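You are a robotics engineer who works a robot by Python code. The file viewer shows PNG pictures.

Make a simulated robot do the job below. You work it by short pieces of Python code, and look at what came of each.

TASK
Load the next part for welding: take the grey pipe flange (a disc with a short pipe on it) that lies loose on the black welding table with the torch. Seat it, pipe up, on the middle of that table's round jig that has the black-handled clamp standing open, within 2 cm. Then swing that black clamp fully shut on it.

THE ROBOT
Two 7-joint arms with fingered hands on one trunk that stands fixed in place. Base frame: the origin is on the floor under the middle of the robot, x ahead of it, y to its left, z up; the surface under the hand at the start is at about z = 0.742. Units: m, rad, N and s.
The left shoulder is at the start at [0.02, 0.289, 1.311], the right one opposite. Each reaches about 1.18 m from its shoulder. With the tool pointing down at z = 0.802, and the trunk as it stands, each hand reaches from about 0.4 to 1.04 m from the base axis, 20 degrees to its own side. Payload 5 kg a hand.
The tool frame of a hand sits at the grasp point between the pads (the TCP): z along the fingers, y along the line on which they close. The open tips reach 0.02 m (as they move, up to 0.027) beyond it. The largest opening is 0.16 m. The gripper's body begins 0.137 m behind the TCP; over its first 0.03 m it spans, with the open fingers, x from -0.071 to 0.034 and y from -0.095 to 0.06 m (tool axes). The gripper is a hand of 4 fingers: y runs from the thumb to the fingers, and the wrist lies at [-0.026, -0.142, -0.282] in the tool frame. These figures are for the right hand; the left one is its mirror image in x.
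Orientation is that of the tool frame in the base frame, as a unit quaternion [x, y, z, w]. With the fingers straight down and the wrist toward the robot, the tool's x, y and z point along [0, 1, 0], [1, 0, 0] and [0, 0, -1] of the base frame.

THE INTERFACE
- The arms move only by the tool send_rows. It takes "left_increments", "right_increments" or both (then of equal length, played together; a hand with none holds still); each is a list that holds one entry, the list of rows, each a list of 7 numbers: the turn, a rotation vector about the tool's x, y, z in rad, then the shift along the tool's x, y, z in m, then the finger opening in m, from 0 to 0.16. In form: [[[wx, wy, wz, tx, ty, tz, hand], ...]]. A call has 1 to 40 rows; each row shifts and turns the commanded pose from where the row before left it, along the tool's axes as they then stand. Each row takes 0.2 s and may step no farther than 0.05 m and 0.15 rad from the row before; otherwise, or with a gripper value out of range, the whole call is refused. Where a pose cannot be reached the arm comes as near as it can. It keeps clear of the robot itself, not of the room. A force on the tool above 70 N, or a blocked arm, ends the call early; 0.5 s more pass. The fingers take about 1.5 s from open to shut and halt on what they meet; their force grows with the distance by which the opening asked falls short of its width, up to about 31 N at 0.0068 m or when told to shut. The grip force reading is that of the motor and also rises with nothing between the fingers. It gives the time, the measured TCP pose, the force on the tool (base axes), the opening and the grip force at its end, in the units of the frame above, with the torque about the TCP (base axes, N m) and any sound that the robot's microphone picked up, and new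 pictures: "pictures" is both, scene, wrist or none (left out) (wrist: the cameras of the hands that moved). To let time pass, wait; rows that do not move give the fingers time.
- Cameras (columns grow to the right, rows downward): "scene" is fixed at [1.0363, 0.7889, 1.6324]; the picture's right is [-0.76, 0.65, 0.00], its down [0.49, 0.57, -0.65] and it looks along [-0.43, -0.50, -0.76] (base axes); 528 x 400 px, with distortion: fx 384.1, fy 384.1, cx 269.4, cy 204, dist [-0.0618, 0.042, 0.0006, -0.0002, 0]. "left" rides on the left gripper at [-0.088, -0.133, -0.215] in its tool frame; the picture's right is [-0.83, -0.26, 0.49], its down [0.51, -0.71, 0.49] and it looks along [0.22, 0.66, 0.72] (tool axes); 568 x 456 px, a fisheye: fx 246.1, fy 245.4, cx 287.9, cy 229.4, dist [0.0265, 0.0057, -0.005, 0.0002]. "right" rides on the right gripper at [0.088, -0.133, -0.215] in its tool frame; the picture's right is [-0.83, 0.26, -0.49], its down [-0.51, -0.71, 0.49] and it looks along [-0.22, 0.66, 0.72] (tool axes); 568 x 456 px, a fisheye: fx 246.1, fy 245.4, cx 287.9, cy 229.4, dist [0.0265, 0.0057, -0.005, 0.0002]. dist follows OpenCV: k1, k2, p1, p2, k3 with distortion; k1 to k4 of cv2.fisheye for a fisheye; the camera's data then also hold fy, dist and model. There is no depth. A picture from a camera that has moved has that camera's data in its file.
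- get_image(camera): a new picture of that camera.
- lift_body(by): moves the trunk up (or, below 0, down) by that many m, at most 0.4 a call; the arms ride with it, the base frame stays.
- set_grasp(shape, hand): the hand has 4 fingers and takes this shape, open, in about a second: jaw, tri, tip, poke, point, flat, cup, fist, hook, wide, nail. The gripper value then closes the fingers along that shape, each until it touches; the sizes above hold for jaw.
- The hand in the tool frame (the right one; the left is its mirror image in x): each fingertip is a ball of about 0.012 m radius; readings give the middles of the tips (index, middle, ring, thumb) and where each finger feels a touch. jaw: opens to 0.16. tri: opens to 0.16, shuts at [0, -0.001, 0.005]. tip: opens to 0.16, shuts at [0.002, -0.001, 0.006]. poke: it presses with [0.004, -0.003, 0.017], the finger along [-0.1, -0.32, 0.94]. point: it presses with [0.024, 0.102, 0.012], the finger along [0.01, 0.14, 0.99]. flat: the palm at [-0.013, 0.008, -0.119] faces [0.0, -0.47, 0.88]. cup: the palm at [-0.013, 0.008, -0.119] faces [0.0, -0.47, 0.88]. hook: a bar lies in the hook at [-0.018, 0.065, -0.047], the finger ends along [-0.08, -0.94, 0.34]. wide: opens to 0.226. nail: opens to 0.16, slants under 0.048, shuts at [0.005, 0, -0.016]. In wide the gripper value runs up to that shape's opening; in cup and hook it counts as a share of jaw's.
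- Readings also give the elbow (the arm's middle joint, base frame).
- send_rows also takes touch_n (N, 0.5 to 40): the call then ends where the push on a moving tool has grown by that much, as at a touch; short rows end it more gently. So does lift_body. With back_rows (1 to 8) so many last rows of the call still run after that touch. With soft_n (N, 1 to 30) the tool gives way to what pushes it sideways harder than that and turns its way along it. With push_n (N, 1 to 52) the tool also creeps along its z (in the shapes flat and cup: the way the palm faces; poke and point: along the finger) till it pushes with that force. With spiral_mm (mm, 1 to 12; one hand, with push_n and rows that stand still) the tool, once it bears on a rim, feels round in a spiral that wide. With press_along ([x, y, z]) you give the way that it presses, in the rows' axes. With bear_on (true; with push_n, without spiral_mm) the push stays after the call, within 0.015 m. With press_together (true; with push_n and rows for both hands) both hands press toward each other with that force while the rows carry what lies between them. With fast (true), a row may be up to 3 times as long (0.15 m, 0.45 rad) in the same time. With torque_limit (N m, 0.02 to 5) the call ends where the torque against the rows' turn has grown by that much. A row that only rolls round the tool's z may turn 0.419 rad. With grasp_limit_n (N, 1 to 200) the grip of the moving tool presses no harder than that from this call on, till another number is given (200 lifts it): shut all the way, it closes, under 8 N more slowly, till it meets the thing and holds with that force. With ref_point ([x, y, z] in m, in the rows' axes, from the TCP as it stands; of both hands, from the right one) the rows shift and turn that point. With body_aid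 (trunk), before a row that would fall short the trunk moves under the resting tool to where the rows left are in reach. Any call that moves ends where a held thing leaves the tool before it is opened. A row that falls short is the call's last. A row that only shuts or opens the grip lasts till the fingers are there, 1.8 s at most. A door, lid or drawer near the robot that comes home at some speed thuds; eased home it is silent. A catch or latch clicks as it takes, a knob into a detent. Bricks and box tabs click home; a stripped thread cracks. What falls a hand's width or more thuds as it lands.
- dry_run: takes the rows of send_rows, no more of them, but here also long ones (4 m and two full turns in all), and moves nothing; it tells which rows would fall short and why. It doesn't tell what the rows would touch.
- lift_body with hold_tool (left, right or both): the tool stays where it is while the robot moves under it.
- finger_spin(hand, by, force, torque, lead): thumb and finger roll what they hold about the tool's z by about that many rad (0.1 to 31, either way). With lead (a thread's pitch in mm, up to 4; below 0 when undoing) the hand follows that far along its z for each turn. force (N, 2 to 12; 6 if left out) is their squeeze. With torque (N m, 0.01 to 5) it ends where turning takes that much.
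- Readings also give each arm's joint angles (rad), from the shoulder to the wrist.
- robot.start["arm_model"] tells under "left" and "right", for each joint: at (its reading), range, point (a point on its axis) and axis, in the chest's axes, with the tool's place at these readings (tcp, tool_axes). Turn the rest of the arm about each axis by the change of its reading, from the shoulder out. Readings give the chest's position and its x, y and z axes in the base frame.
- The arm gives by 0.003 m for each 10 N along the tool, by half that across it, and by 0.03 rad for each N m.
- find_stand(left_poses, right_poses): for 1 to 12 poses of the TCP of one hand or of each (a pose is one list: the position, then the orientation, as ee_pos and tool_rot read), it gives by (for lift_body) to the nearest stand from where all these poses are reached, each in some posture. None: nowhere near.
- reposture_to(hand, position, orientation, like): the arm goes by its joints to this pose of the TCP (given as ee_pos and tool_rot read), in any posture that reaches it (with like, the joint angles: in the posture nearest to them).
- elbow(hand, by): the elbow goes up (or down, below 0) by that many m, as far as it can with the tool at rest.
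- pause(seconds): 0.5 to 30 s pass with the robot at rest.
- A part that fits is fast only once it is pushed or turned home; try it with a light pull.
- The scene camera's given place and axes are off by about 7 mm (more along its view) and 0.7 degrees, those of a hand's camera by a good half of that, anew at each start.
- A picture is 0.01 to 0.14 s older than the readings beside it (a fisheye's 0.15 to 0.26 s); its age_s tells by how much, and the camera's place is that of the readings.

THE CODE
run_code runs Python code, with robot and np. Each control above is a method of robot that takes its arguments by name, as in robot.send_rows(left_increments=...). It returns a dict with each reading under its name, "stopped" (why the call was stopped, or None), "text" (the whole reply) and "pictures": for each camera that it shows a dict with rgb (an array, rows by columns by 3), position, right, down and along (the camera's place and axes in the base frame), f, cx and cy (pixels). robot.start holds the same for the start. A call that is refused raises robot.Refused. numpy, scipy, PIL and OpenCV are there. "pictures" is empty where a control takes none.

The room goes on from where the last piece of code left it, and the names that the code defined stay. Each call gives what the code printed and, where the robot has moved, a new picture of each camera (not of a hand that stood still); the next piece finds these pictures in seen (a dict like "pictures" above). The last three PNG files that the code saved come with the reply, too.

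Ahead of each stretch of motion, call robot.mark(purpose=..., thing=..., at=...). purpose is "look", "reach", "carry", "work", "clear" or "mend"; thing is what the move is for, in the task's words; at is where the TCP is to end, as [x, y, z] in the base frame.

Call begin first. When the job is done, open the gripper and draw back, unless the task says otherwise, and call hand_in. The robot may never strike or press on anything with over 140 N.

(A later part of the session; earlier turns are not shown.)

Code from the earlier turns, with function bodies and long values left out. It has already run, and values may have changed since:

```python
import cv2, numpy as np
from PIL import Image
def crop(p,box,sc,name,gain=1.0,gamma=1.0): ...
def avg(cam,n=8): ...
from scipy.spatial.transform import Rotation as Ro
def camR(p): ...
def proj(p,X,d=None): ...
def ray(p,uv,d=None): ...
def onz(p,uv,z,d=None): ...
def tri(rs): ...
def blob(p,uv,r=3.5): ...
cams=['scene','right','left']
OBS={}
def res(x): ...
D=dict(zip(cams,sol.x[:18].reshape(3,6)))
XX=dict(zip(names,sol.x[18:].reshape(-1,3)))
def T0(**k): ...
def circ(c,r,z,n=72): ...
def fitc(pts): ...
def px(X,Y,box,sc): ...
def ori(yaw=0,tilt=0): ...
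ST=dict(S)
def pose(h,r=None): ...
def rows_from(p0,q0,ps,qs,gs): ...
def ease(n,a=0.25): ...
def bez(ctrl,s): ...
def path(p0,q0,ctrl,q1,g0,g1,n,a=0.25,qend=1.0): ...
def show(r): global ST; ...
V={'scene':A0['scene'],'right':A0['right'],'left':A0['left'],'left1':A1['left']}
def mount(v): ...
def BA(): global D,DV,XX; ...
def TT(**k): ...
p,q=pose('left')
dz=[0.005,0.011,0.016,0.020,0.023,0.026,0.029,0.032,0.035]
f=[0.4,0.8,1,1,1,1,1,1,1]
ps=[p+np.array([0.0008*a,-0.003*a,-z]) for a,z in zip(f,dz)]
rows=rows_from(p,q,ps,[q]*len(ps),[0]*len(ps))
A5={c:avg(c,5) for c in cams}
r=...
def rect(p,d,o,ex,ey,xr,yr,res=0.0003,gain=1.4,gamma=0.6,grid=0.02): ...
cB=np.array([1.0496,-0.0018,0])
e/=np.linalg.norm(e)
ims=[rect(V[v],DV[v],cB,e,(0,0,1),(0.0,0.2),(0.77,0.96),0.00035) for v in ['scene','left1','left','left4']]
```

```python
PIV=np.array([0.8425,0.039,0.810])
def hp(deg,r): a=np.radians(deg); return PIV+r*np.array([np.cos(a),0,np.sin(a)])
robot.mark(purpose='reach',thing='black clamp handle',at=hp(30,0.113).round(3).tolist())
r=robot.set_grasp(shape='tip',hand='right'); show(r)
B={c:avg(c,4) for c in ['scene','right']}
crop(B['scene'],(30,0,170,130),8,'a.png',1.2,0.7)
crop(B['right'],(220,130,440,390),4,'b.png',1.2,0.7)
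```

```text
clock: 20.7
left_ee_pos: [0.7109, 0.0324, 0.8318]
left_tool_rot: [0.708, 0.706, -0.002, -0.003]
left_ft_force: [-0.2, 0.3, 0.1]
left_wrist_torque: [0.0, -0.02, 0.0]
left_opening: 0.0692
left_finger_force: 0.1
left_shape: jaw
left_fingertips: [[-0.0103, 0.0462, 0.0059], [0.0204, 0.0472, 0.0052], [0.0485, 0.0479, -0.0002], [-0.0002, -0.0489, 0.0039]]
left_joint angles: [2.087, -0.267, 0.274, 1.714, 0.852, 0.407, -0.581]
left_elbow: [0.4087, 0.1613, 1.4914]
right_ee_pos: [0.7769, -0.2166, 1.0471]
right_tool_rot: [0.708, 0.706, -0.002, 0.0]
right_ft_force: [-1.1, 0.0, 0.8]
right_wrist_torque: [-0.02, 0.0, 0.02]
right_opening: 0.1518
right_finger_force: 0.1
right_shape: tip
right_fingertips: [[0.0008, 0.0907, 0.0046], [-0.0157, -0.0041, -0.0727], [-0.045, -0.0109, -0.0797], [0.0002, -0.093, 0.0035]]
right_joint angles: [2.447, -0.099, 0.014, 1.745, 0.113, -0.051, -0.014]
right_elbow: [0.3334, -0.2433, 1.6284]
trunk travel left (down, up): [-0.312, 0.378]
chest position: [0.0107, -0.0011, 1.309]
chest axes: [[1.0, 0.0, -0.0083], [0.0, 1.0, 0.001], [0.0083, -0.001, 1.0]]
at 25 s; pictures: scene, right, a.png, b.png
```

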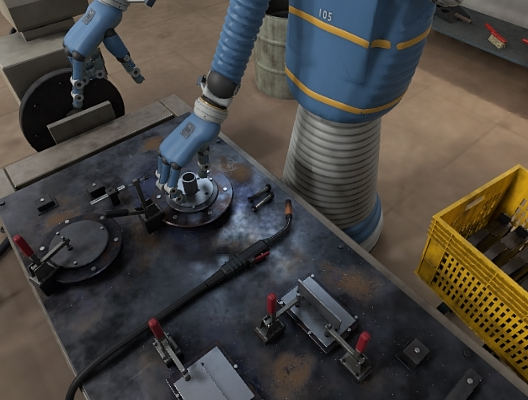

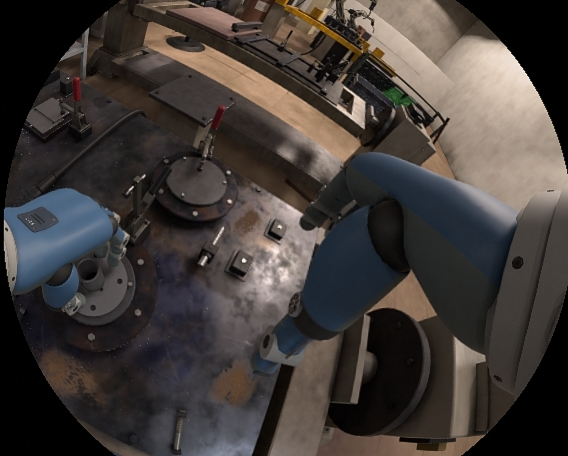

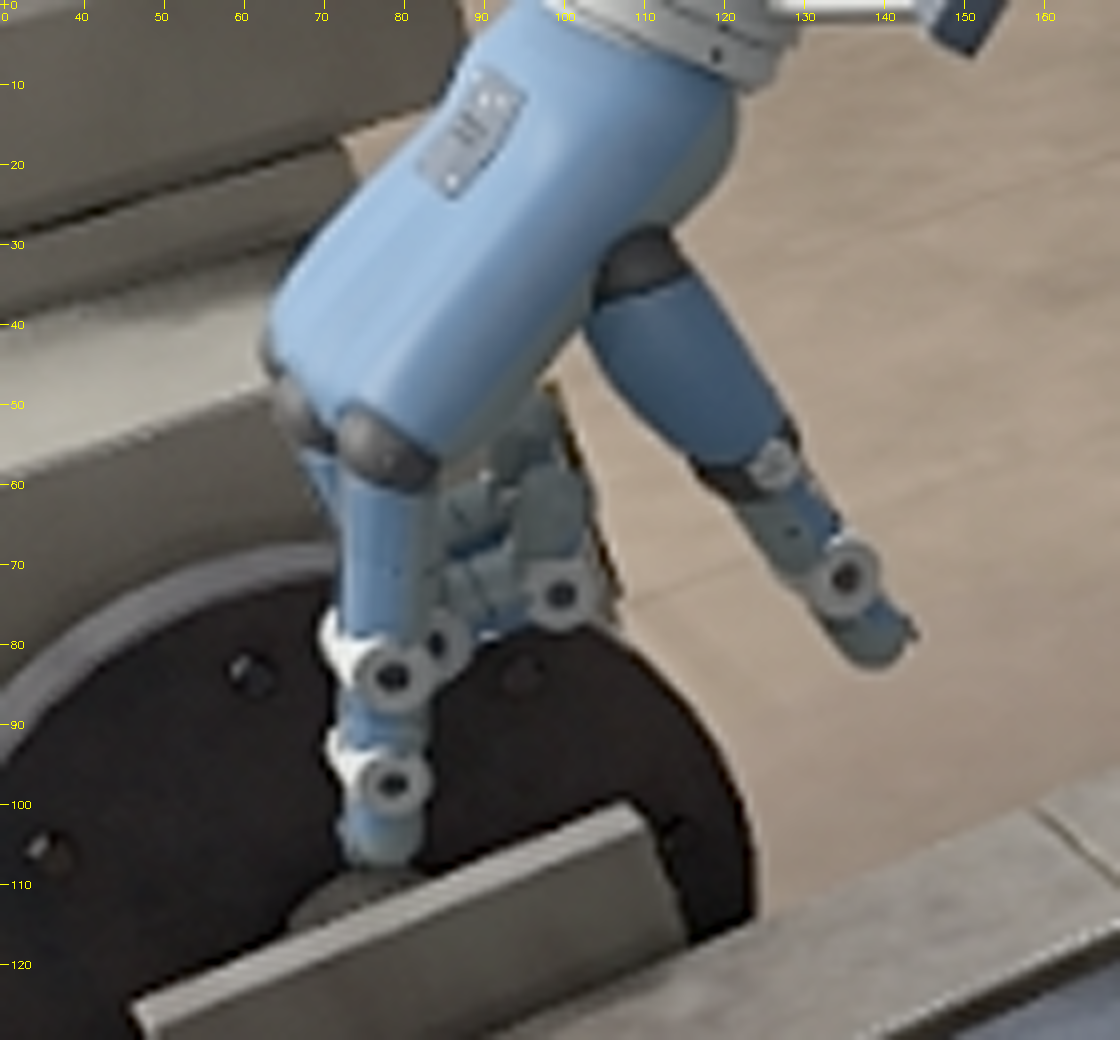

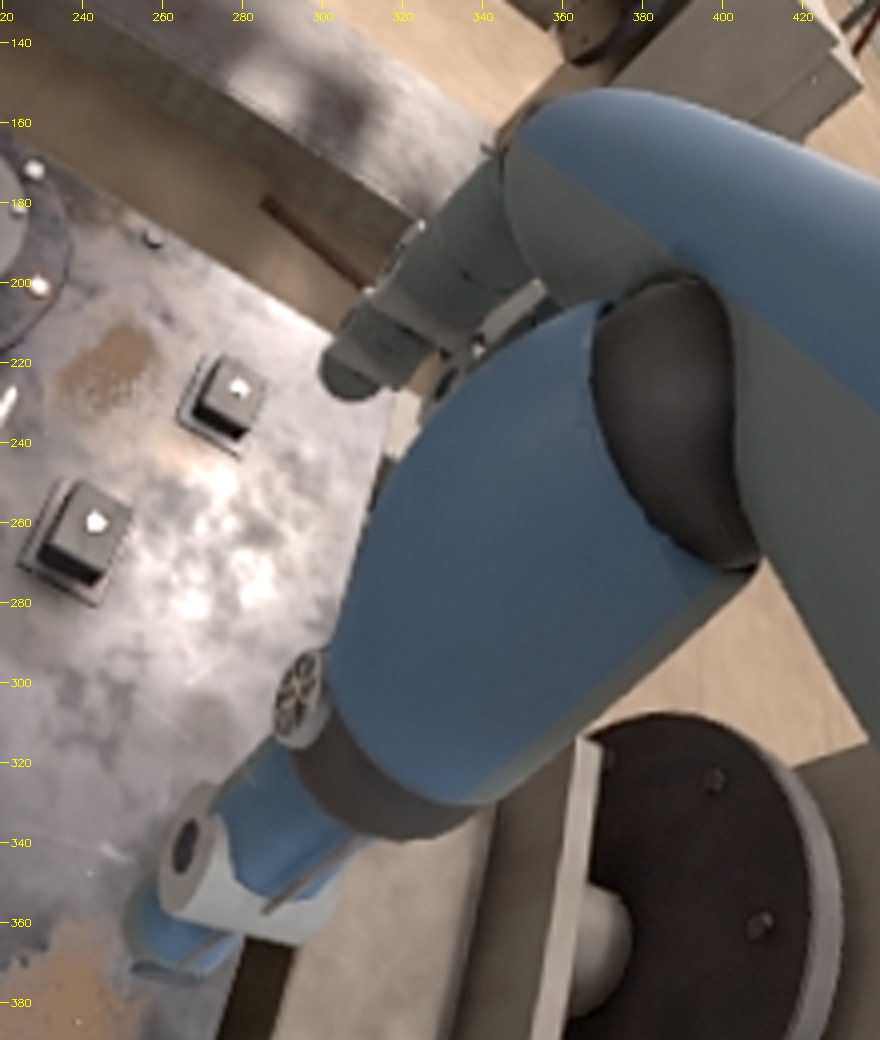

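```python
TILT=28
QH=ori(90,TILT)
OFF=np.array([0.001,-0.001,0.005])
def tcp_for(pt,q): return pt-q.apply(OFF)
G0=tcp_for(hp(30,0.113),QH); print(G0)
pl_,ql_=pose('left'); pr_,qr_=pose('right')
n=20
s=ease(17,0.35)
up=pl_+[0,0,0.055]
# left: straight up off the pipe, then curving back to its own side
u=np.linspace(0,1,200)
B1=np.vstack([pl_+np.outer(np.linspace(0,1,40),[0,0,0.055]),bez([up,up+[0,0,0.08],(0.66,0.2,1.02),(0.60,0.34,1.03)],u)[1:]])
L=np.r_[0,np.cumsum(np.linalg.norm(np.diff(B1,axis=0),axis=1))]
ps=np.c_[[np.interp(s*L[-1],L,B1[:,k]) for k in range(3)]].T
lrows=rows_from(pl_,ql_,ps,[ql_]*len(ps),[0.07]*len(ps))+[[0,0,0,0,0,0,0.07]]*(n-17)
rrows=[[0,0,0,0,0,0,0.152]]*3+path(pr_,qr_,[(0.85,-0.10,1.06),(0.925,0.04,1.03),G0+[-0.004,0,0.055]],QH,0.152,0.06,n-3,a=0.25,qend=0.97)
print(np.round(ps,3))
d=robot.dry_run(left_increments=[lrows],right_increments=[rrows]); print(d['text'])
# swept fingertip positions of the right hand
p,q=pr_.copy(),qr_
for w in rrows:
    p=p+q.apply(w[3:6]); q=q*Ro.from_rotvec(w[:3]); g=w[6]/2+0.012
    print(p.round(3),(p+q.apply([0,g,0.005])).round(3),(p+q.apply([0,-g,0.005])).round(3))
```

```text
[0.93889646 0.04       0.87138421]
max step 0.0279 0.131
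[[0.711 0.032 0.838]
 [0.711 0.032 0.847]
 [0.711 0.032 0.864]
 [0.711 0.032 0.887]
 [0.709 0.039 0.915]
 [0.702 0.061 0.942]
 [0.692 0.092 0.964]
 [0.681 0.125 0.981]
 [0.669 0.159 0.994]
 [0.657 0.194 1.005]
 [0.644 0.23  1.014]
 [0.631 0.263 1.02 ]
 [0.621 0.29  1.025]
 [0.612 0.311 1.027]
 [0.606 0.326 1.029]
 [0.602 0.335 1.03 ]
 [0.6   0.34  1.03 ]]
every row is in reach
left fingertips at the last pose, as now bent (base frame): [[0.644, 0.329, 1.022], [0.643, 0.36, 1.022], [0.644, 0.389, 1.028], [0.547, 0.34, 1.025]]
right fingertips at the last pose, as now bent (base frame): [[0.934, 0.133, 0.926], [0.913, 0.036, 1.002], [0.932, 0.03, 1.028], [0.935, -0.051, 0.927]]
[ 0.777 -0.217  1.047] [ 0.865 -0.217  1.042] [ 0.689 -0.216  1.042]
[ 0.777 -0.217  1.047] [ 0.865 -0.217  1.042] [ 0.689 -0.216  1.042]
[ 0.777 -0.217  1.047] [ 0.865 -0.217  1.042] [ 0.689 -0.216  1.042]
[ 0.779 -0.213  1.047] [ 0.867 -0.212  1.043] [ 0.692 -0.214  1.042]
[ 0.784 -0.205  1.048] [ 0.87  -0.2    1.044] [ 0.698 -0.21   1.042]
[ 0.793 -0.191  1.049] [ 0.876 -0.18   1.047] [ 0.71  -0.202  1.042]
[ 0.805 -0.171  1.05 ] [ 0.884 -0.153  1.049] [ 0.727 -0.19   1.041]
[ 0.819 -0.147  1.05 ] [ 0.892 -0.12   1.05 ] [ 0.748 -0.175  1.039]
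[ 0.833 -0.123  1.048] [ 0.899 -0.09   1.049] [ 0.769 -0.158  1.037]
[ 0.847 -0.1    1.045] [ 0.905 -0.06   1.047] [ 0.792 -0.14   1.033]
[ 0.861 -0.076  1.04 ] [ 0.911 -0.032  1.042] [ 0.814 -0.121  1.029]
[ 0.875 -0.053  1.033] [ 0.916 -0.006  1.035] [ 0.836 -0.101  1.022]
[ 0.888 -0.03   1.024] [0.921 0.019 1.025] [ 0.858 -0.08   1.014]
[ 0.901 -0.008  1.012] [0.926 0.041 1.012] [ 0.879 -0.058  1.003]
[0.913 0.011 0.996] [0.931 0.059 0.995] [ 0.899 -0.038  0.988]
[0.923 0.027 0.976] [0.934 0.074 0.973] [ 0.916 -0.02   0.969]
[0.93  0.036 0.956] [0.936 0.08  0.952] [ 0.928 -0.009  0.951]
[0.933 0.039 0.94 ] [0.936 0.082 0.936] [ 0.935 -0.003  0.936]
[0.934 0.04  0.931] [0.937 0.082 0.926] [ 0.937 -0.002  0.926]
[0.935 0.04  0.926] [0.937 0.082 0.922] [ 0.937 -0.002  0.922]
at 28 s; pictures: scene
```

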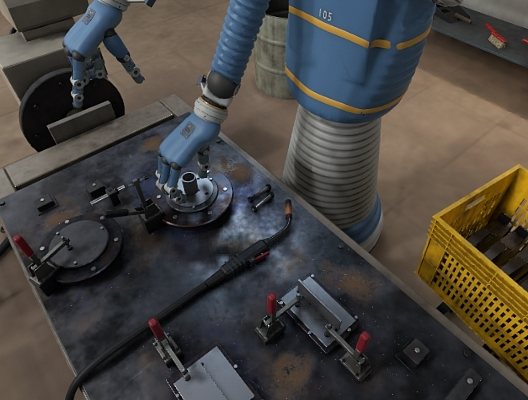

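```python
robot.mark(purpose='reach',thing='black clamp handle',at=G0.round(3).tolist())
r=robot.send_rows(left_increments=[lrows],right_increments=[rrows]); show(r)
A6={c:avg(c,5) for c in cams}
for c in cams: print(c,proj(A6[c],[hp(30,0.113),hp(30,0.135),(0.71,0.039,0.8)],D[c]).round(1))
u=proj(A6['right'],hp(30,0.09),D['right'])[0].astype(int); crop(A6['right'],(u[0]-110,u[1]-90,u[0]+90,u[1]+130),5,'a.png',1.3,0.7)
u=proj(A6['left'],hp(60,0.05),D['left'])[0].astype(int); crop(A6['left'],(u[0]-70,max(0,u[1]-70),min(568,u[0]+100),u[1]+100),6,'b.png',1.3,0.7)
crop(A6['scene'],(70,130,240,250),6,'c.png',1.3,0.7)
```

```text
clock: 33.7
left_ee_pos: [0.5959, 0.3398, 1.0281]
left_tool_rot: [0.707, 0.707, -0.002, -0.002]
left_ft_force: [-0.2, 0.0, 0.4]
left_wrist_torque: [0.0, -0.02, 0.01]
left_opening: 0.0693
left_finger_force: 0.1
left_shape: jaw
left_fingertips: [[-0.0112, 0.0477, 0.006], [0.0192, 0.0469, 0.0063], [0.0485, 0.0479, -0.0002], [-0.0002, -0.0489, 0.0039]]
left_joint angles: [2.67, 0.405, 0.023, 2.26, 0.635, 0.332, -0.97]
left_elbow: [0.2366, 0.4642, 1.6611]
right_ee_pos: [0.9329, 0.0405, 0.9303]
right_tool_rot: [0.0, 0.97, 0.0, 0.243]
right_ft_force: [0.7, -0.1, 0.4]
right_wrist_torque: [0.01, 0.0, 0.05]
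right_opening: 0.0564
right_finger_force: 0.1
right_shape: tip
right_fingertips: [[0.0005, 0.0421, 0.0066], [-0.0155, -0.0063, -0.0732], [-0.0453, -0.0108, -0.086], [-0.0008, -0.0434, 0.0043]]
right_joint angles: [1.621, 0.093, 1.04, 0.775, -0.59, -0.569, -1.508]
right_elbow: [0.4699, -0.2988, 1.3166]
left joints allow a turn about the tool's z of: [3.84, -6.109]
right joints allow a turn about the tool's z of: [2.618, -0.175]
trunk travel left (down, up): [-0.312, 0.378]
chest position: [0.0107, 0.0027, 1.3091]
chest axes: [[1.0, 0.0, -0.0083], [0.0, 1.0, -0.0018], [0.0083, 0.0018, 1.0]]
scene [[113.  213.2]
 [104.9 214.1]
 [190.8 189. ]]
right [[251.4 283.6]
 [266.6 291.2]
 [ 94.4 163.7]]
left [[386.5 122.2]
 [381.3 115.7]
 [450.9 197.8]]
at 34 s; pictures: scene, right, left, a.png, b.png, c.png
```

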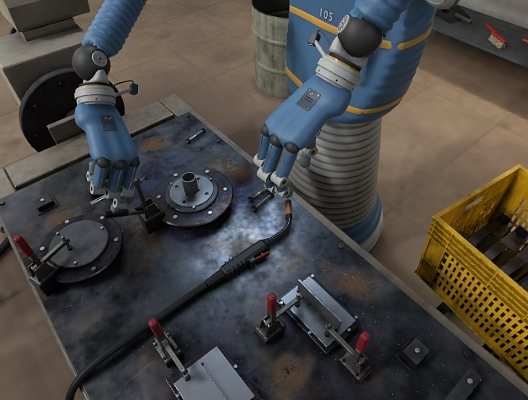

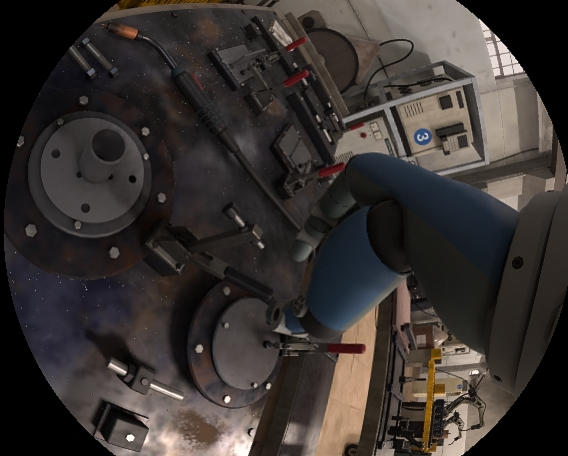

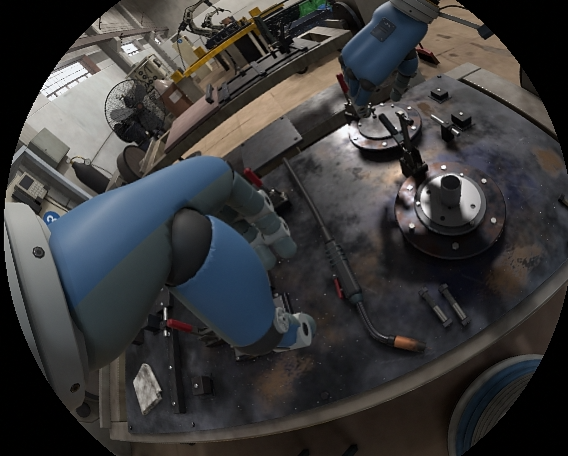

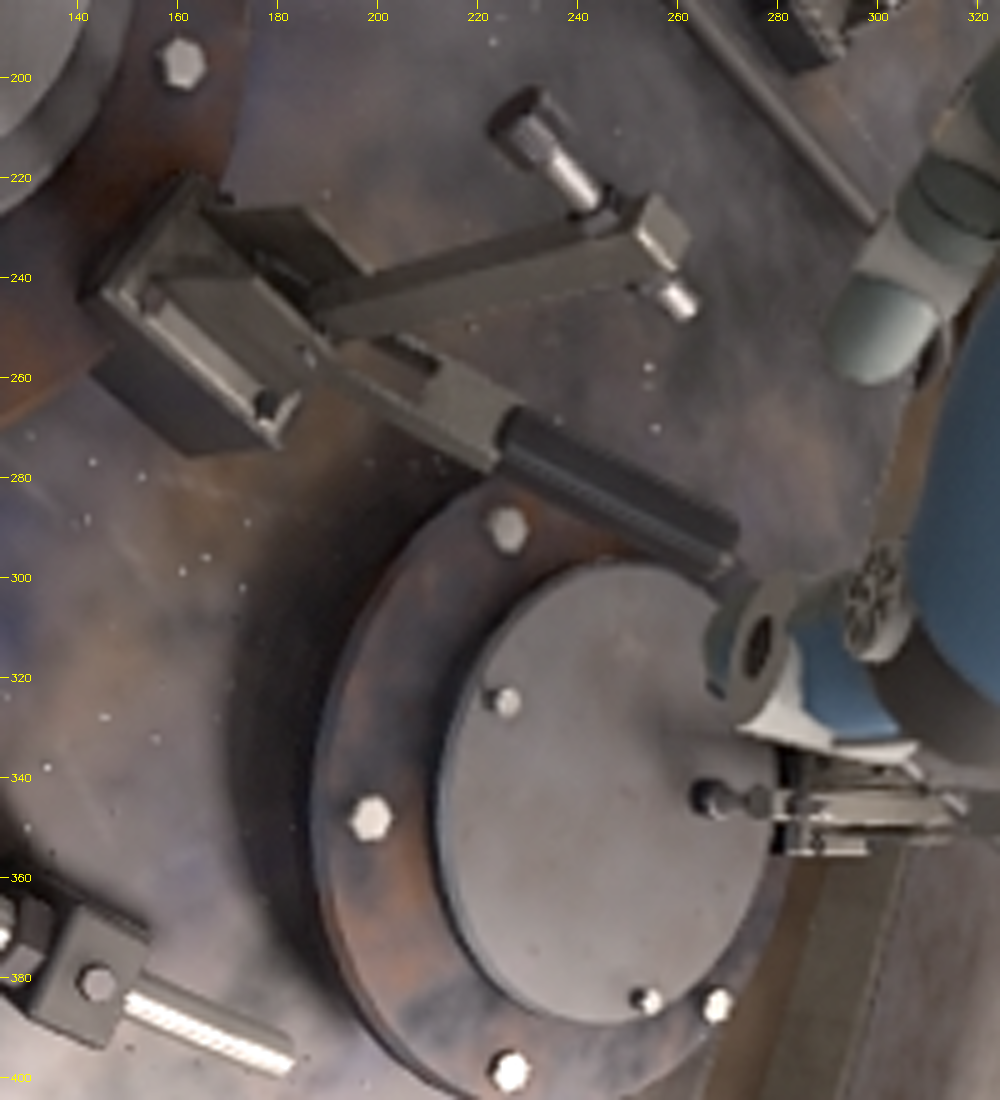

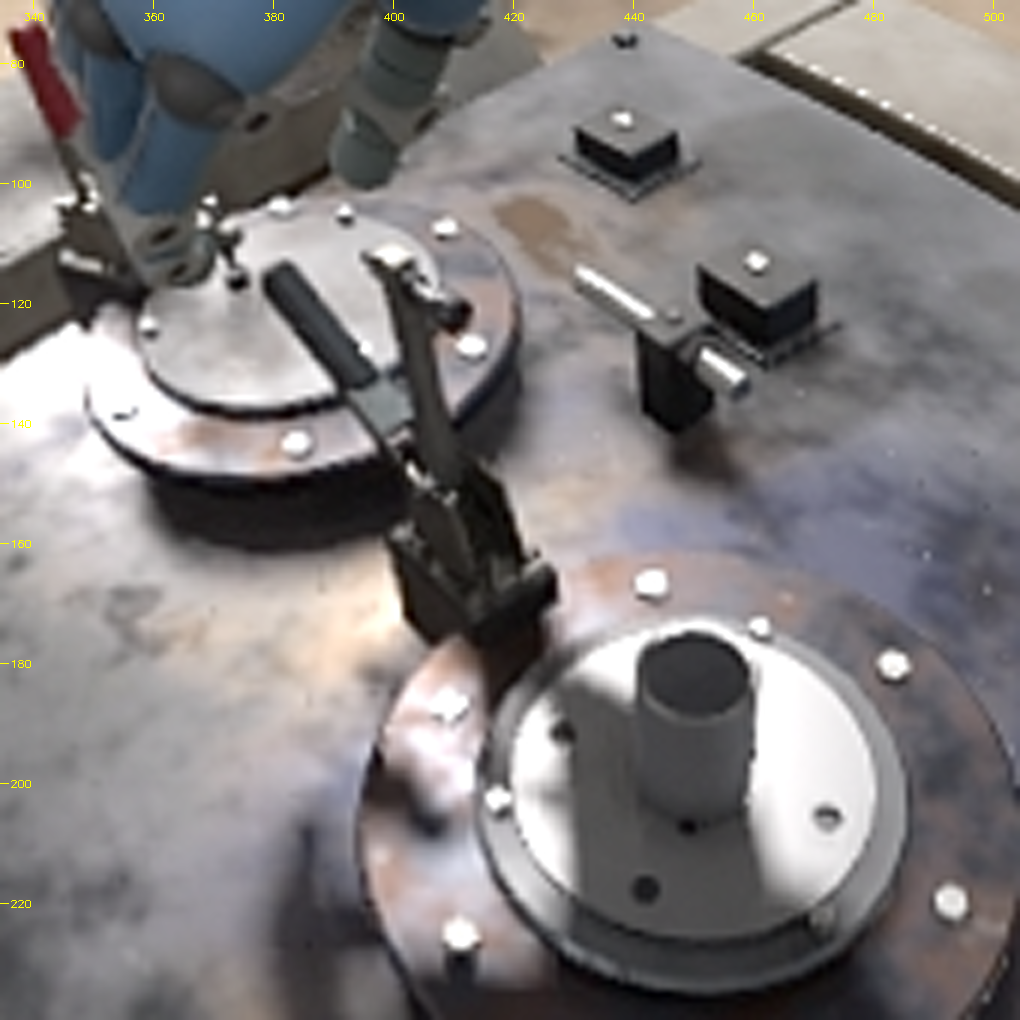

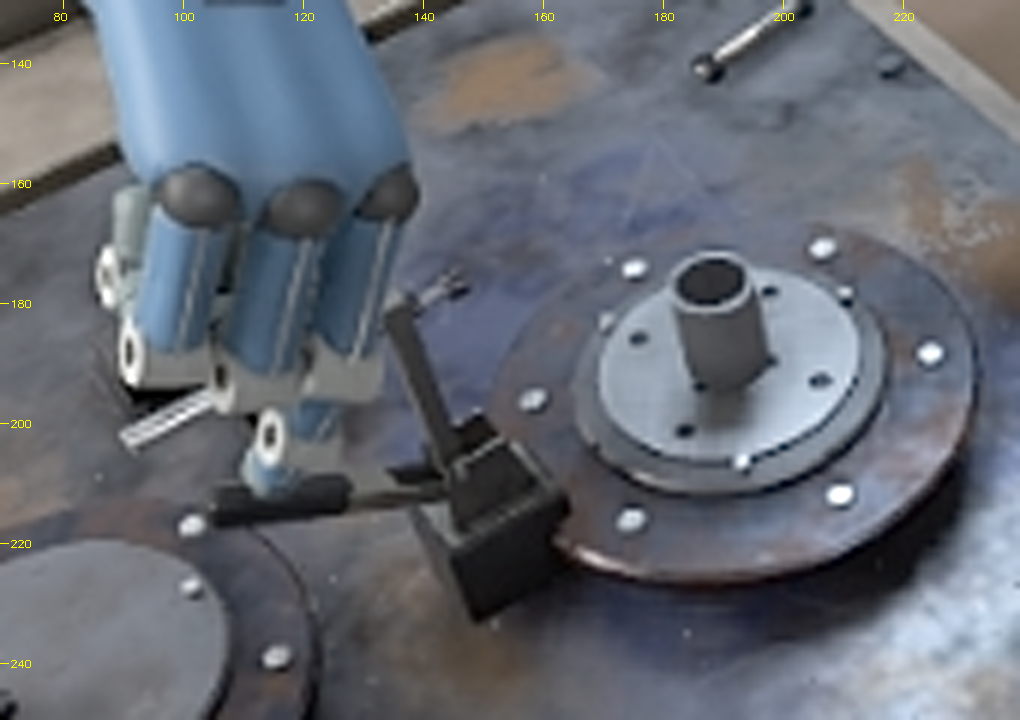

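```python
V['right6']=A6['right']; V['left6']=A6['left']
for v,ns,rad in (('right6',['b1','b2','b3','b4','b5','b6','p1','p3','c1','c2','c4','c5','k1'],5),('left6',['b2','b3','b4','b5','c1','c2','c5','k1','k2'],3.5)):
    for n in ns:
        u=proj(V[v],XX[n],D[cams[mount(v)]])[0]
        if not(8<u[0]<560 and 8<u[1]<447) or np.hypot(u[0]-287.9,u[1]-229.4)>275: continue
        u2=blob(V[v],u,rad if n[0]!='p' else 4); print(v,n,u.round(1),np.round(np.array(u2)-u,1)); OBS[n][v]=u2
BA()
print('tip',TT(scene=(105.3,213.3),right=(168.5,168),left=(403.7,120),right6=(270,293),left6=(381.3,115.3)))
print('root',TT(scene=(127.3,211.8),right=(152.3,193),left=(414.7,135),right6=(226.5,272),left6=(394.3,132.3)))
print('armtop',TT(scene=(134.5,179.5),right=(137.5,179.5),left=(422.5,118),right6=(257,230.5)))
im=np.clip(A6['right']['rgb'],0,255)
sc=7; box=(135,195,295,315)
c=cv2.resize((np.clip(im[box[1]:box[3],box[0]:box[2]]/255*1.5,0,1)**0.6*255).astype(np.uint8),None,fx=sc,fy=sc,interpolation=cv2.INTER_CUBIC).copy()
def dot(X,col):
    u=proj(V['right6'],X,DV['right6'])[0]; cv2.circle(c,(int((u[0]-box[0]+.5)*sc),int((u[1]-box[1]+.5)*sc)),3,col,-1)
for rr in (0,0.03,0.06,0.074,0.113,0.135):
    dot(hp(30,rr),(0,255,0)); dot(hp(30,rr)+[0,-0.008,0],(255,0,0)); dot(hp(30,rr)+[0,0.008,0],(0,128,255))
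Image.fromarray(c).save('a.png')
```

```text
right6 b1 [160.2 195.3] [1.2 2.2]
right6 b2 [112.9 249.6] [1.2 2.3]
right6 b3 [ 29.8 227. ] [-0.3  2.6]
right6 b5 [82.3 98.3] [1.  1.7]
right6 b6 [143.8 129.7] [1.3 1.4]
right6 p1 [ 76.5 222.1] [0.9 3.5]
right6 p3 [143.9 154.9] [1.8 1.4]
right6 c1 [197.9 346.2] [1.2 2.3]
right6 c2 [225.6 289.3] [1.  1.4]
right6 c4 [267.5 383.9] [0.5 1.9]
right6 c5 [226.1 397.1] [0.9 1.9]
right6 k1 [128.4 434.7] [1.5 2.8]
left6 b2 [444.2 166.8] [-1.  -0.1]
left6 b3 [484.4 180.2] [-0.8  0. ]
left6 b4 [494.2 219.6] [-1.1  0.2]
left6 b5 [456.4 245. ] [-1.6  0.9]
left6 c1 [413.9 127.3] [-0.9 -0.2]
left6 c2 [385.1 143.4] [-1.3 -0.1]
left6 c5 [409.7 107.6] [-0.9 -0.1]
left6 k1 [461.4 112.9] [-0.7  0.1]
left6 k2 [439.1  89.3] [-0.5 -0.2]
scene [ 0.0039  0.0025 -0.0081  0.0039 -0.0084 -0.0015]
right [-0.0004  0.0027 -0.0039 -0.003  -0.0029 -0.0039]
left [-0.0018 -0.006   0.0074 -0.0034 -0.0013 -0.0006]
b1 [0.8    0.087  0.7868] 0.2
b2 [ 0.7971 -0.0128  0.787 ] 0.2
b3 [ 0.7091 -0.0607  0.787 ] 0.5
b4 [ 0.6244 -0.0085  0.7865] 0.2
b5 [0.6268 0.0913 0.7862] 0.7
b6 [0.7147 0.1388 0.7869] 0.3
p1 [ 0.7454 -0.0231  0.8002] 0.3
p2 [0.6418 0.0391 0.8005] 0.3
p3 [0.7441 0.1017 0.8007] 0.4
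c1 [ 0.9639 -0.0488  0.7868] 0.4
c2 [0.9668 0.0507 0.7868] 0.3
c3 [1.0537 0.0981 0.7867] 0.3
c4 [ 1.1367 -0.0532  0.7866] 0.2
c5 [ 1.049  -0.101   0.7869] 0.3
k1 [ 0.9259 -0.2003  0.7788] 0.3
k2 [ 1.0755 -0.2505  0.7739] 0.2
fh1 [0.5052 0.6873 0.7482] 0.2
tb [0.488  0.4481 0.7452] 0.5
q1 [0.6273 0.4742 0.7694] 0.1
q2 [0.7392 0.4791 0.771 ] 0.4
q3 [0.7396 0.5793 0.7696] 0.1
rh [0.7937 0.5074 0.9153] 0.3
noz [0.4958 0.2362 0.7587] 0.3
fh2 [0.5577 0.6027 0.7482] 0.1
fh3 [0.489  0.6194 0.7453] 0.1
q4 [0.6278 0.6241 0.7704] 0.1
q5 [0.6636 0.635  0.7706] 0.1
jig [0.71199227 0.03918204 0.78671678] [0.71045626 0.03920386 0.80045808]
tip (array([0.9595, 0.0387, 0.8806]), [[-0.2, -0.2], [-0.6, 0.4], [-0.2, -0.4], [-1.5, 0.4], [-0.6, -0.2]])
root (array([0.9097, 0.0397, 0.8503]), [[-1.2, -0.5], [-0.5, -0.5], [0.5, 0.4], [1.0, 0.0], [0.2, 1.1]])
armtop (array([0.8588, 0.0395, 0.9387]), [[-0.2, -0.1], [-0.4, -0.2], [0.1, 0.2], [-0.1, 0.4]])
at 34 s; pictures: a.png
```

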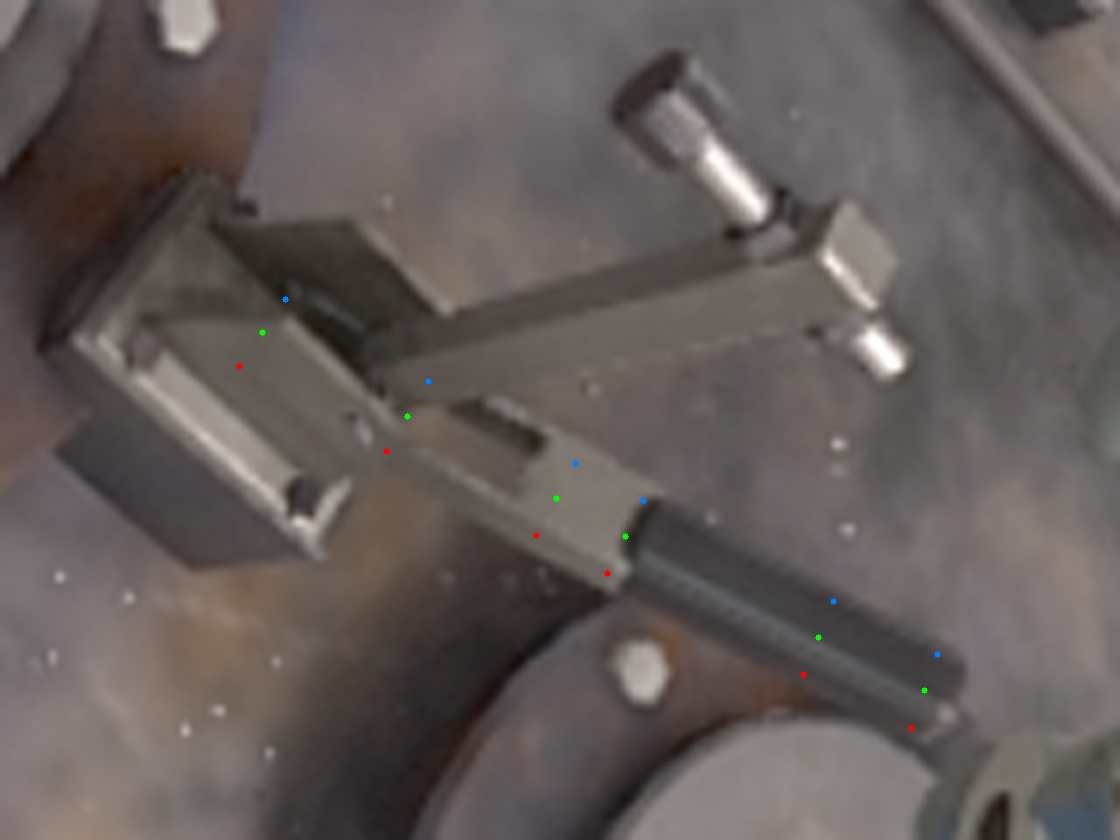

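```python
PIV=np.array([0.8447,0.0392,0.811]); OFF=np.array([0.001,-0.001,0.0055]); RP=0.115
G0=tcp_for(hp(30,RP),QH); print(G0)
p,q=pose('right')
rows=path(p,q,[G0],QH,0.06,0.045,6,a=0.4)
d=robot.dry_run(right_increments=[rows]); print(d['text'])
r=robot.send_rows(right_increments=[rows]); show(r)
A7={c:avg(c,4) for c in cams}
crop(A7['right'],(190,180,350,340),6,'a.png',1.5,0.6)
crop(A7['left'],(340,70,450,180),9,'b.png',1.3,0.7)
```

```text
[0.94259378 0.0402     0.87382568]
max step 0.0156 0.001
every row is in reach
right fingertips at the last pose, as now bent (base frame): [[0.946, 0.083, 0.867], [0.922, 0.035, 0.945], [0.943, 0.03, 0.97], [0.946, -0.002, 0.869]]
clock: 35.4
left_ee_pos: [0.5961, 0.3398, 1.0282]
left_tool_rot: [0.707, 0.707, -0.002, -0.002]
left_ft_force: [0.6, -0.2, 0.1]
left_wrist_torque: [-0.02, -0.04, -0.02]
left_opening: 0.0693
left_finger_force: 0.0
left_shape: jaw
left_fingertips: [[-0.0112, 0.0477, 0.006], [0.0192, 0.0469, 0.0063], [0.0485, 0.0479, -0.0002], [-0.0002, -0.0489, 0.0039]]
left_joint angles: [2.672, 0.403, 0.023, 2.26, 0.637, 0.33, -0.969]
left_elbow: [0.2367, 0.461, 1.6613]
right_ee_pos: [0.9428, 0.0429, 0.8737]
right_tool_rot: [-0.001, 0.971, 0.001, 0.239]
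right_ft_force: [-0.5, 0.0, -0.2]
right_wrist_torque: [0.01, 0.03, -0.02]
right_opening: 0.0443
right_finger_force: 0.1
right_shape: tip
right_fingertips: [[0.001, 0.0354, 0.0074], [-0.0151, -0.0067, -0.0748], [-0.0455, -0.0113, -0.087], [-0.0004, -0.0356, 0.0041]]
right_joint angles: [1.494, 0.023, 1.091, 0.571, -0.559, -0.628, -1.637]
right_elbow: [0.4625, -0.2672, 1.2606]
right joints allow a turn about the tool's z of: [2.443, 0.0]
trunk travel left (down, up): [-0.312, 0.378]
chest position: [0.0109, 0.003, 1.3091]
chest axes: [[1.0, -0.0001, -0.0085], [0.0, 1.0, -0.0021], [0.0085, 0.0021, 1.0]]
at 35 s; pictures: scene, right, a.png, b.png
```

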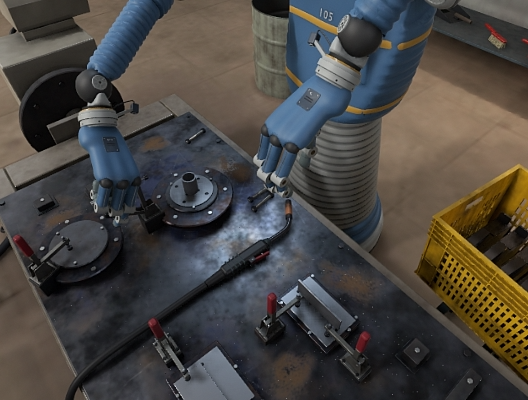

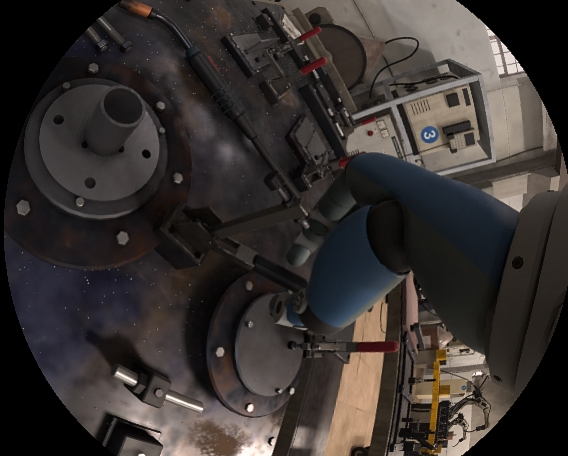

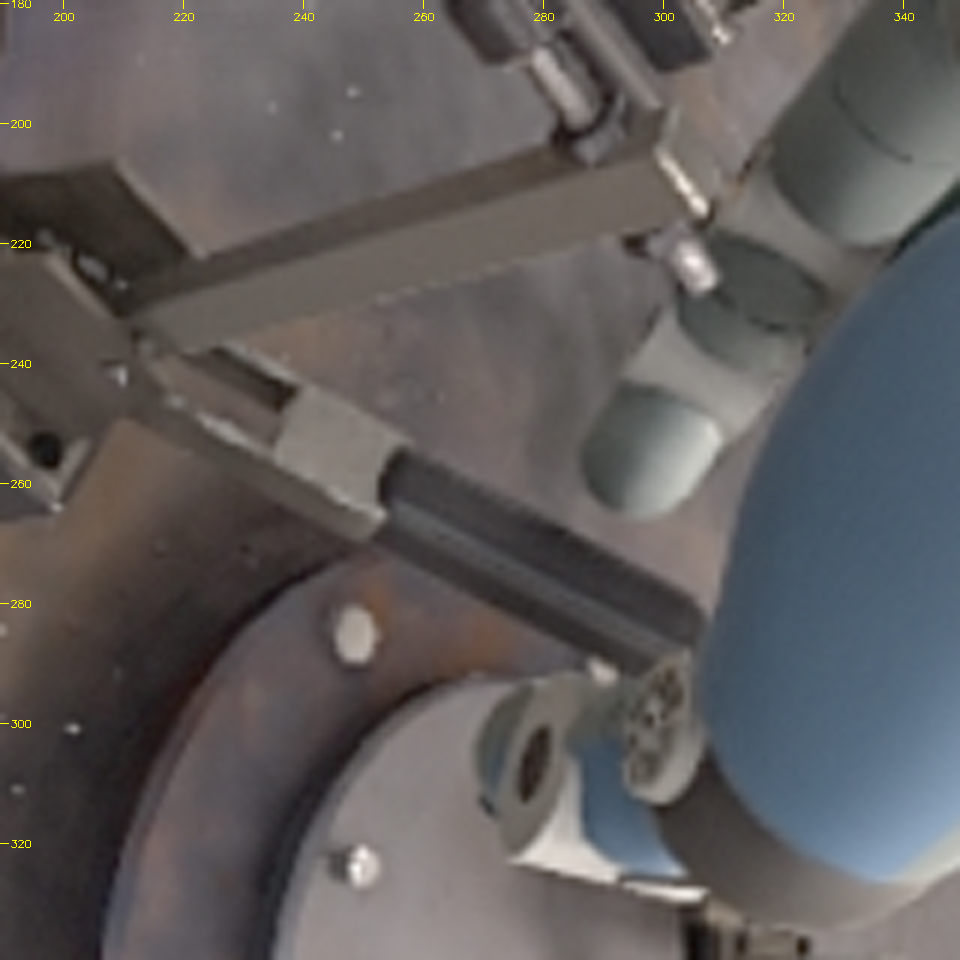

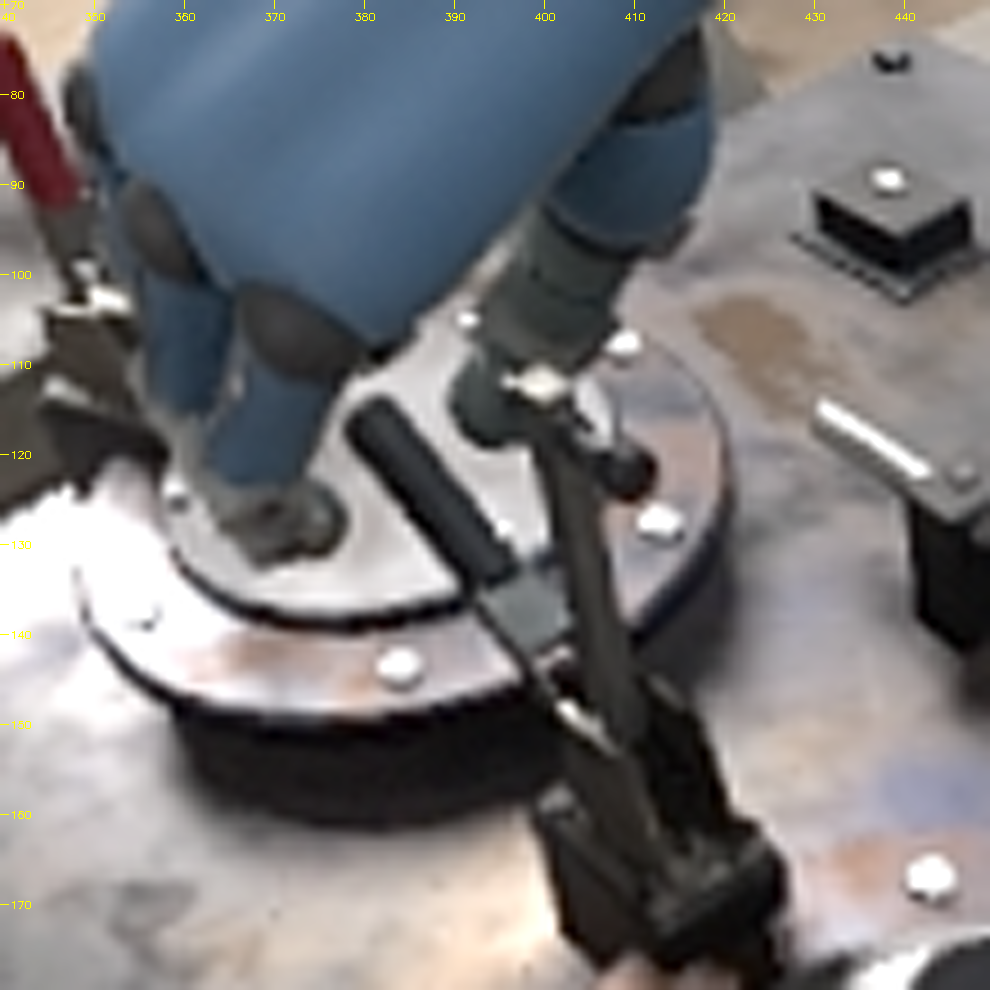

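```python
def over(p,d,box,sc,items,name,gain=1.5):
    im=np.clip(p['rgb'],0,255)
    c=cv2.resize((np.clip(im[box[1]:box[3],box[0]:box[2]]/255*gain,0,1)**0.6*255).astype(np.uint8),None,fx=sc,fy=sc,interpolation=cv2.INTER_CUBIC).copy()
    for X,rad,col in items:
        u=proj(p,X,d)[0]; R=max(2,int(rad/np.linalg.norm(np.array(X)-p['position'])*p['f']*sc))
        cv2.circle(c,(int((u[0]-box[0]+.5)*sc),int((u[1]-box[1]+.5)*sc)),R,col,1 if rad else -1)
    Image.fromarray(c).save(name)
p,q=pose('right'); tips=[p+q.apply(t) for t in ST['right_fingertips']]
it=[(tips[0],0.011,(255,255,0)),(tips[3],0.011,(255,255,0)),((tips[0]+tips[3])/2,0,(255,0,0))]+[(hp(30,rr),0,(0,255,0)) for rr in (0,0.074,0.095,0.115,0.135)]
print(np.round(tips,4))
over(A7['right'],DV['right6'],(220,220,330,330),9,it,'a.png')
over(A7['left'],DV['left6'],(350,95,420,150),14,it,'b.png',1.2)
```

```text
[[0.9453 0.0783 0.8667]
 [0.9215 0.036  0.947 ]
 [0.9427 0.0315 0.9719]
 [0.9451 0.0073 0.8702]]
at 35 s; pictures: a.png, b.png
```

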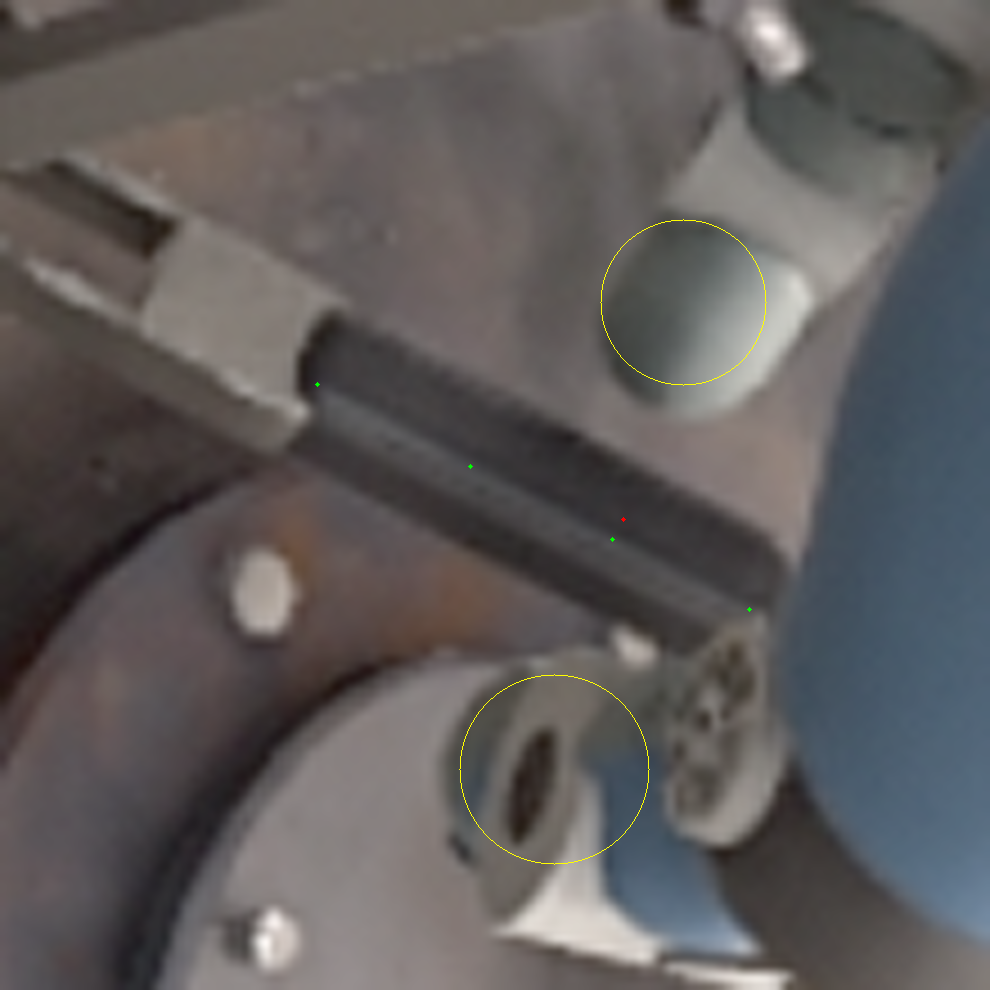

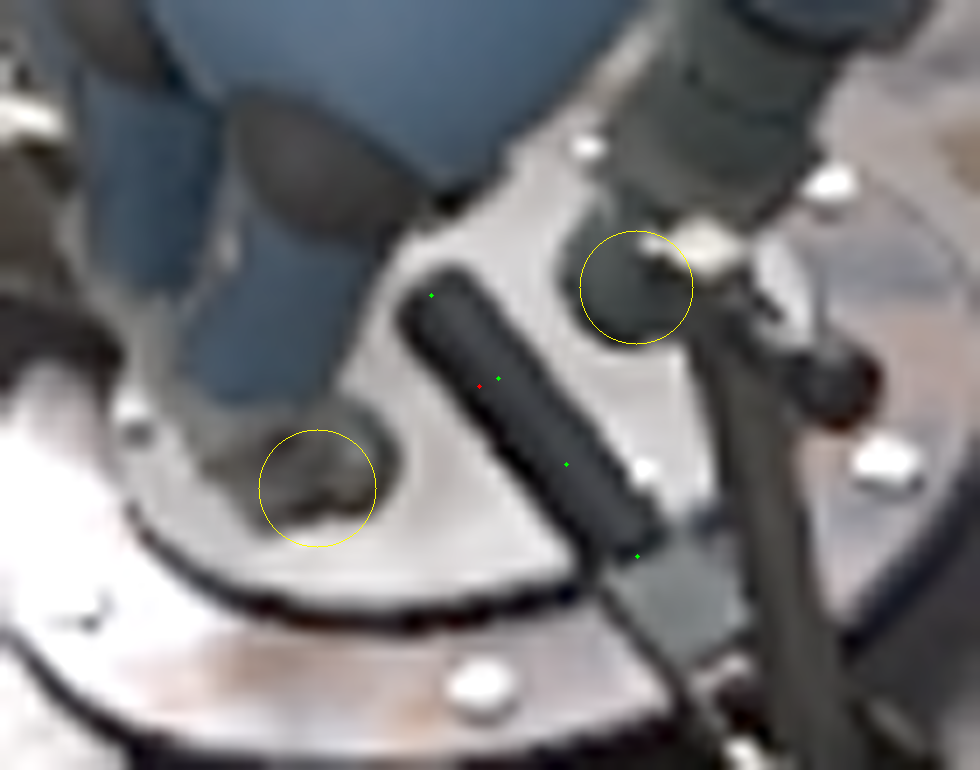

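```python
r=robot.send_rows(right_increments=[[[0,0,0,0,-0.0022,0,0.03],[0,0,0,0,0,0,0.0]]]); show(r)
A8={c:avg(c,4) for c in cams}
crop(A8['right'],(190,180,350,340),6,'a.png',1.5,0.6)
crop(A8['left'],(340,70,450,180),9,'b.png',1.3,0.7)
```

```text
clock: 37.8
left_ee_pos: [0.5963, 0.3398, 1.0282]
left_tool_rot: [0.707, 0.707, -0.002, -0.002]
left_ft_force: [-0.6, 0.4, -0.4]
left_wrist_torque: [0.0, 0.0, -0.02]
left_opening: 0.0693
left_finger_force: 0.0
left_shape: jaw
left_fingertips: [[-0.0112, 0.0477, 0.006], [0.0192, 0.0469, 0.0063], [0.0485, 0.0479, -0.0002], [-0.0002, -0.0489, 0.0039]]
left_joint angles: [2.672, 0.403, 0.023, 2.262, 0.635, 0.332, -0.969]
left_elbow: [0.2367, 0.461, 1.6613]
right_ee_pos: [0.9464, 0.0398, 0.874]
right_tool_rot: [0.001, 0.971, 0.003, 0.241]
right_ft_force: [4.1, 0.8, 0.2]
right_wrist_torque: [0.2, -0.1, -0.14]
right_opening: 0.0144
right_finger_force: 31.1
right_shape: tip
right_fingertips: [[0.0067, 0.0194, 0.0062], [-0.0144, -0.0058, -0.0839], [-0.0454, -0.0107, -0.0971], [0.0023, -0.0174, 0.0043]]
right_touch: [[0.0058, 0.0098, 0.0073], -, -, [0.0029, -0.0074, 0.0046]]
right_joint angles: [1.496, 0.028, 1.093, 0.574, -0.557, -0.621, -1.639]
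right_elbow: [0.4684, -0.2748, 1.2594]
right joints allow a turn about the tool's z of: [2.443, 0.0]
trunk travel left (down, up): [-0.312, 0.378]
chest position: [0.0122, 0.0024, 1.3098]
chest axes: [[1.0, 0.0, -0.0088], [0.0, 1.0, -0.0021], [0.0088, 0.0021, 1.0]]
at 38 s; pictures: scene, right, a.png, b.png
```

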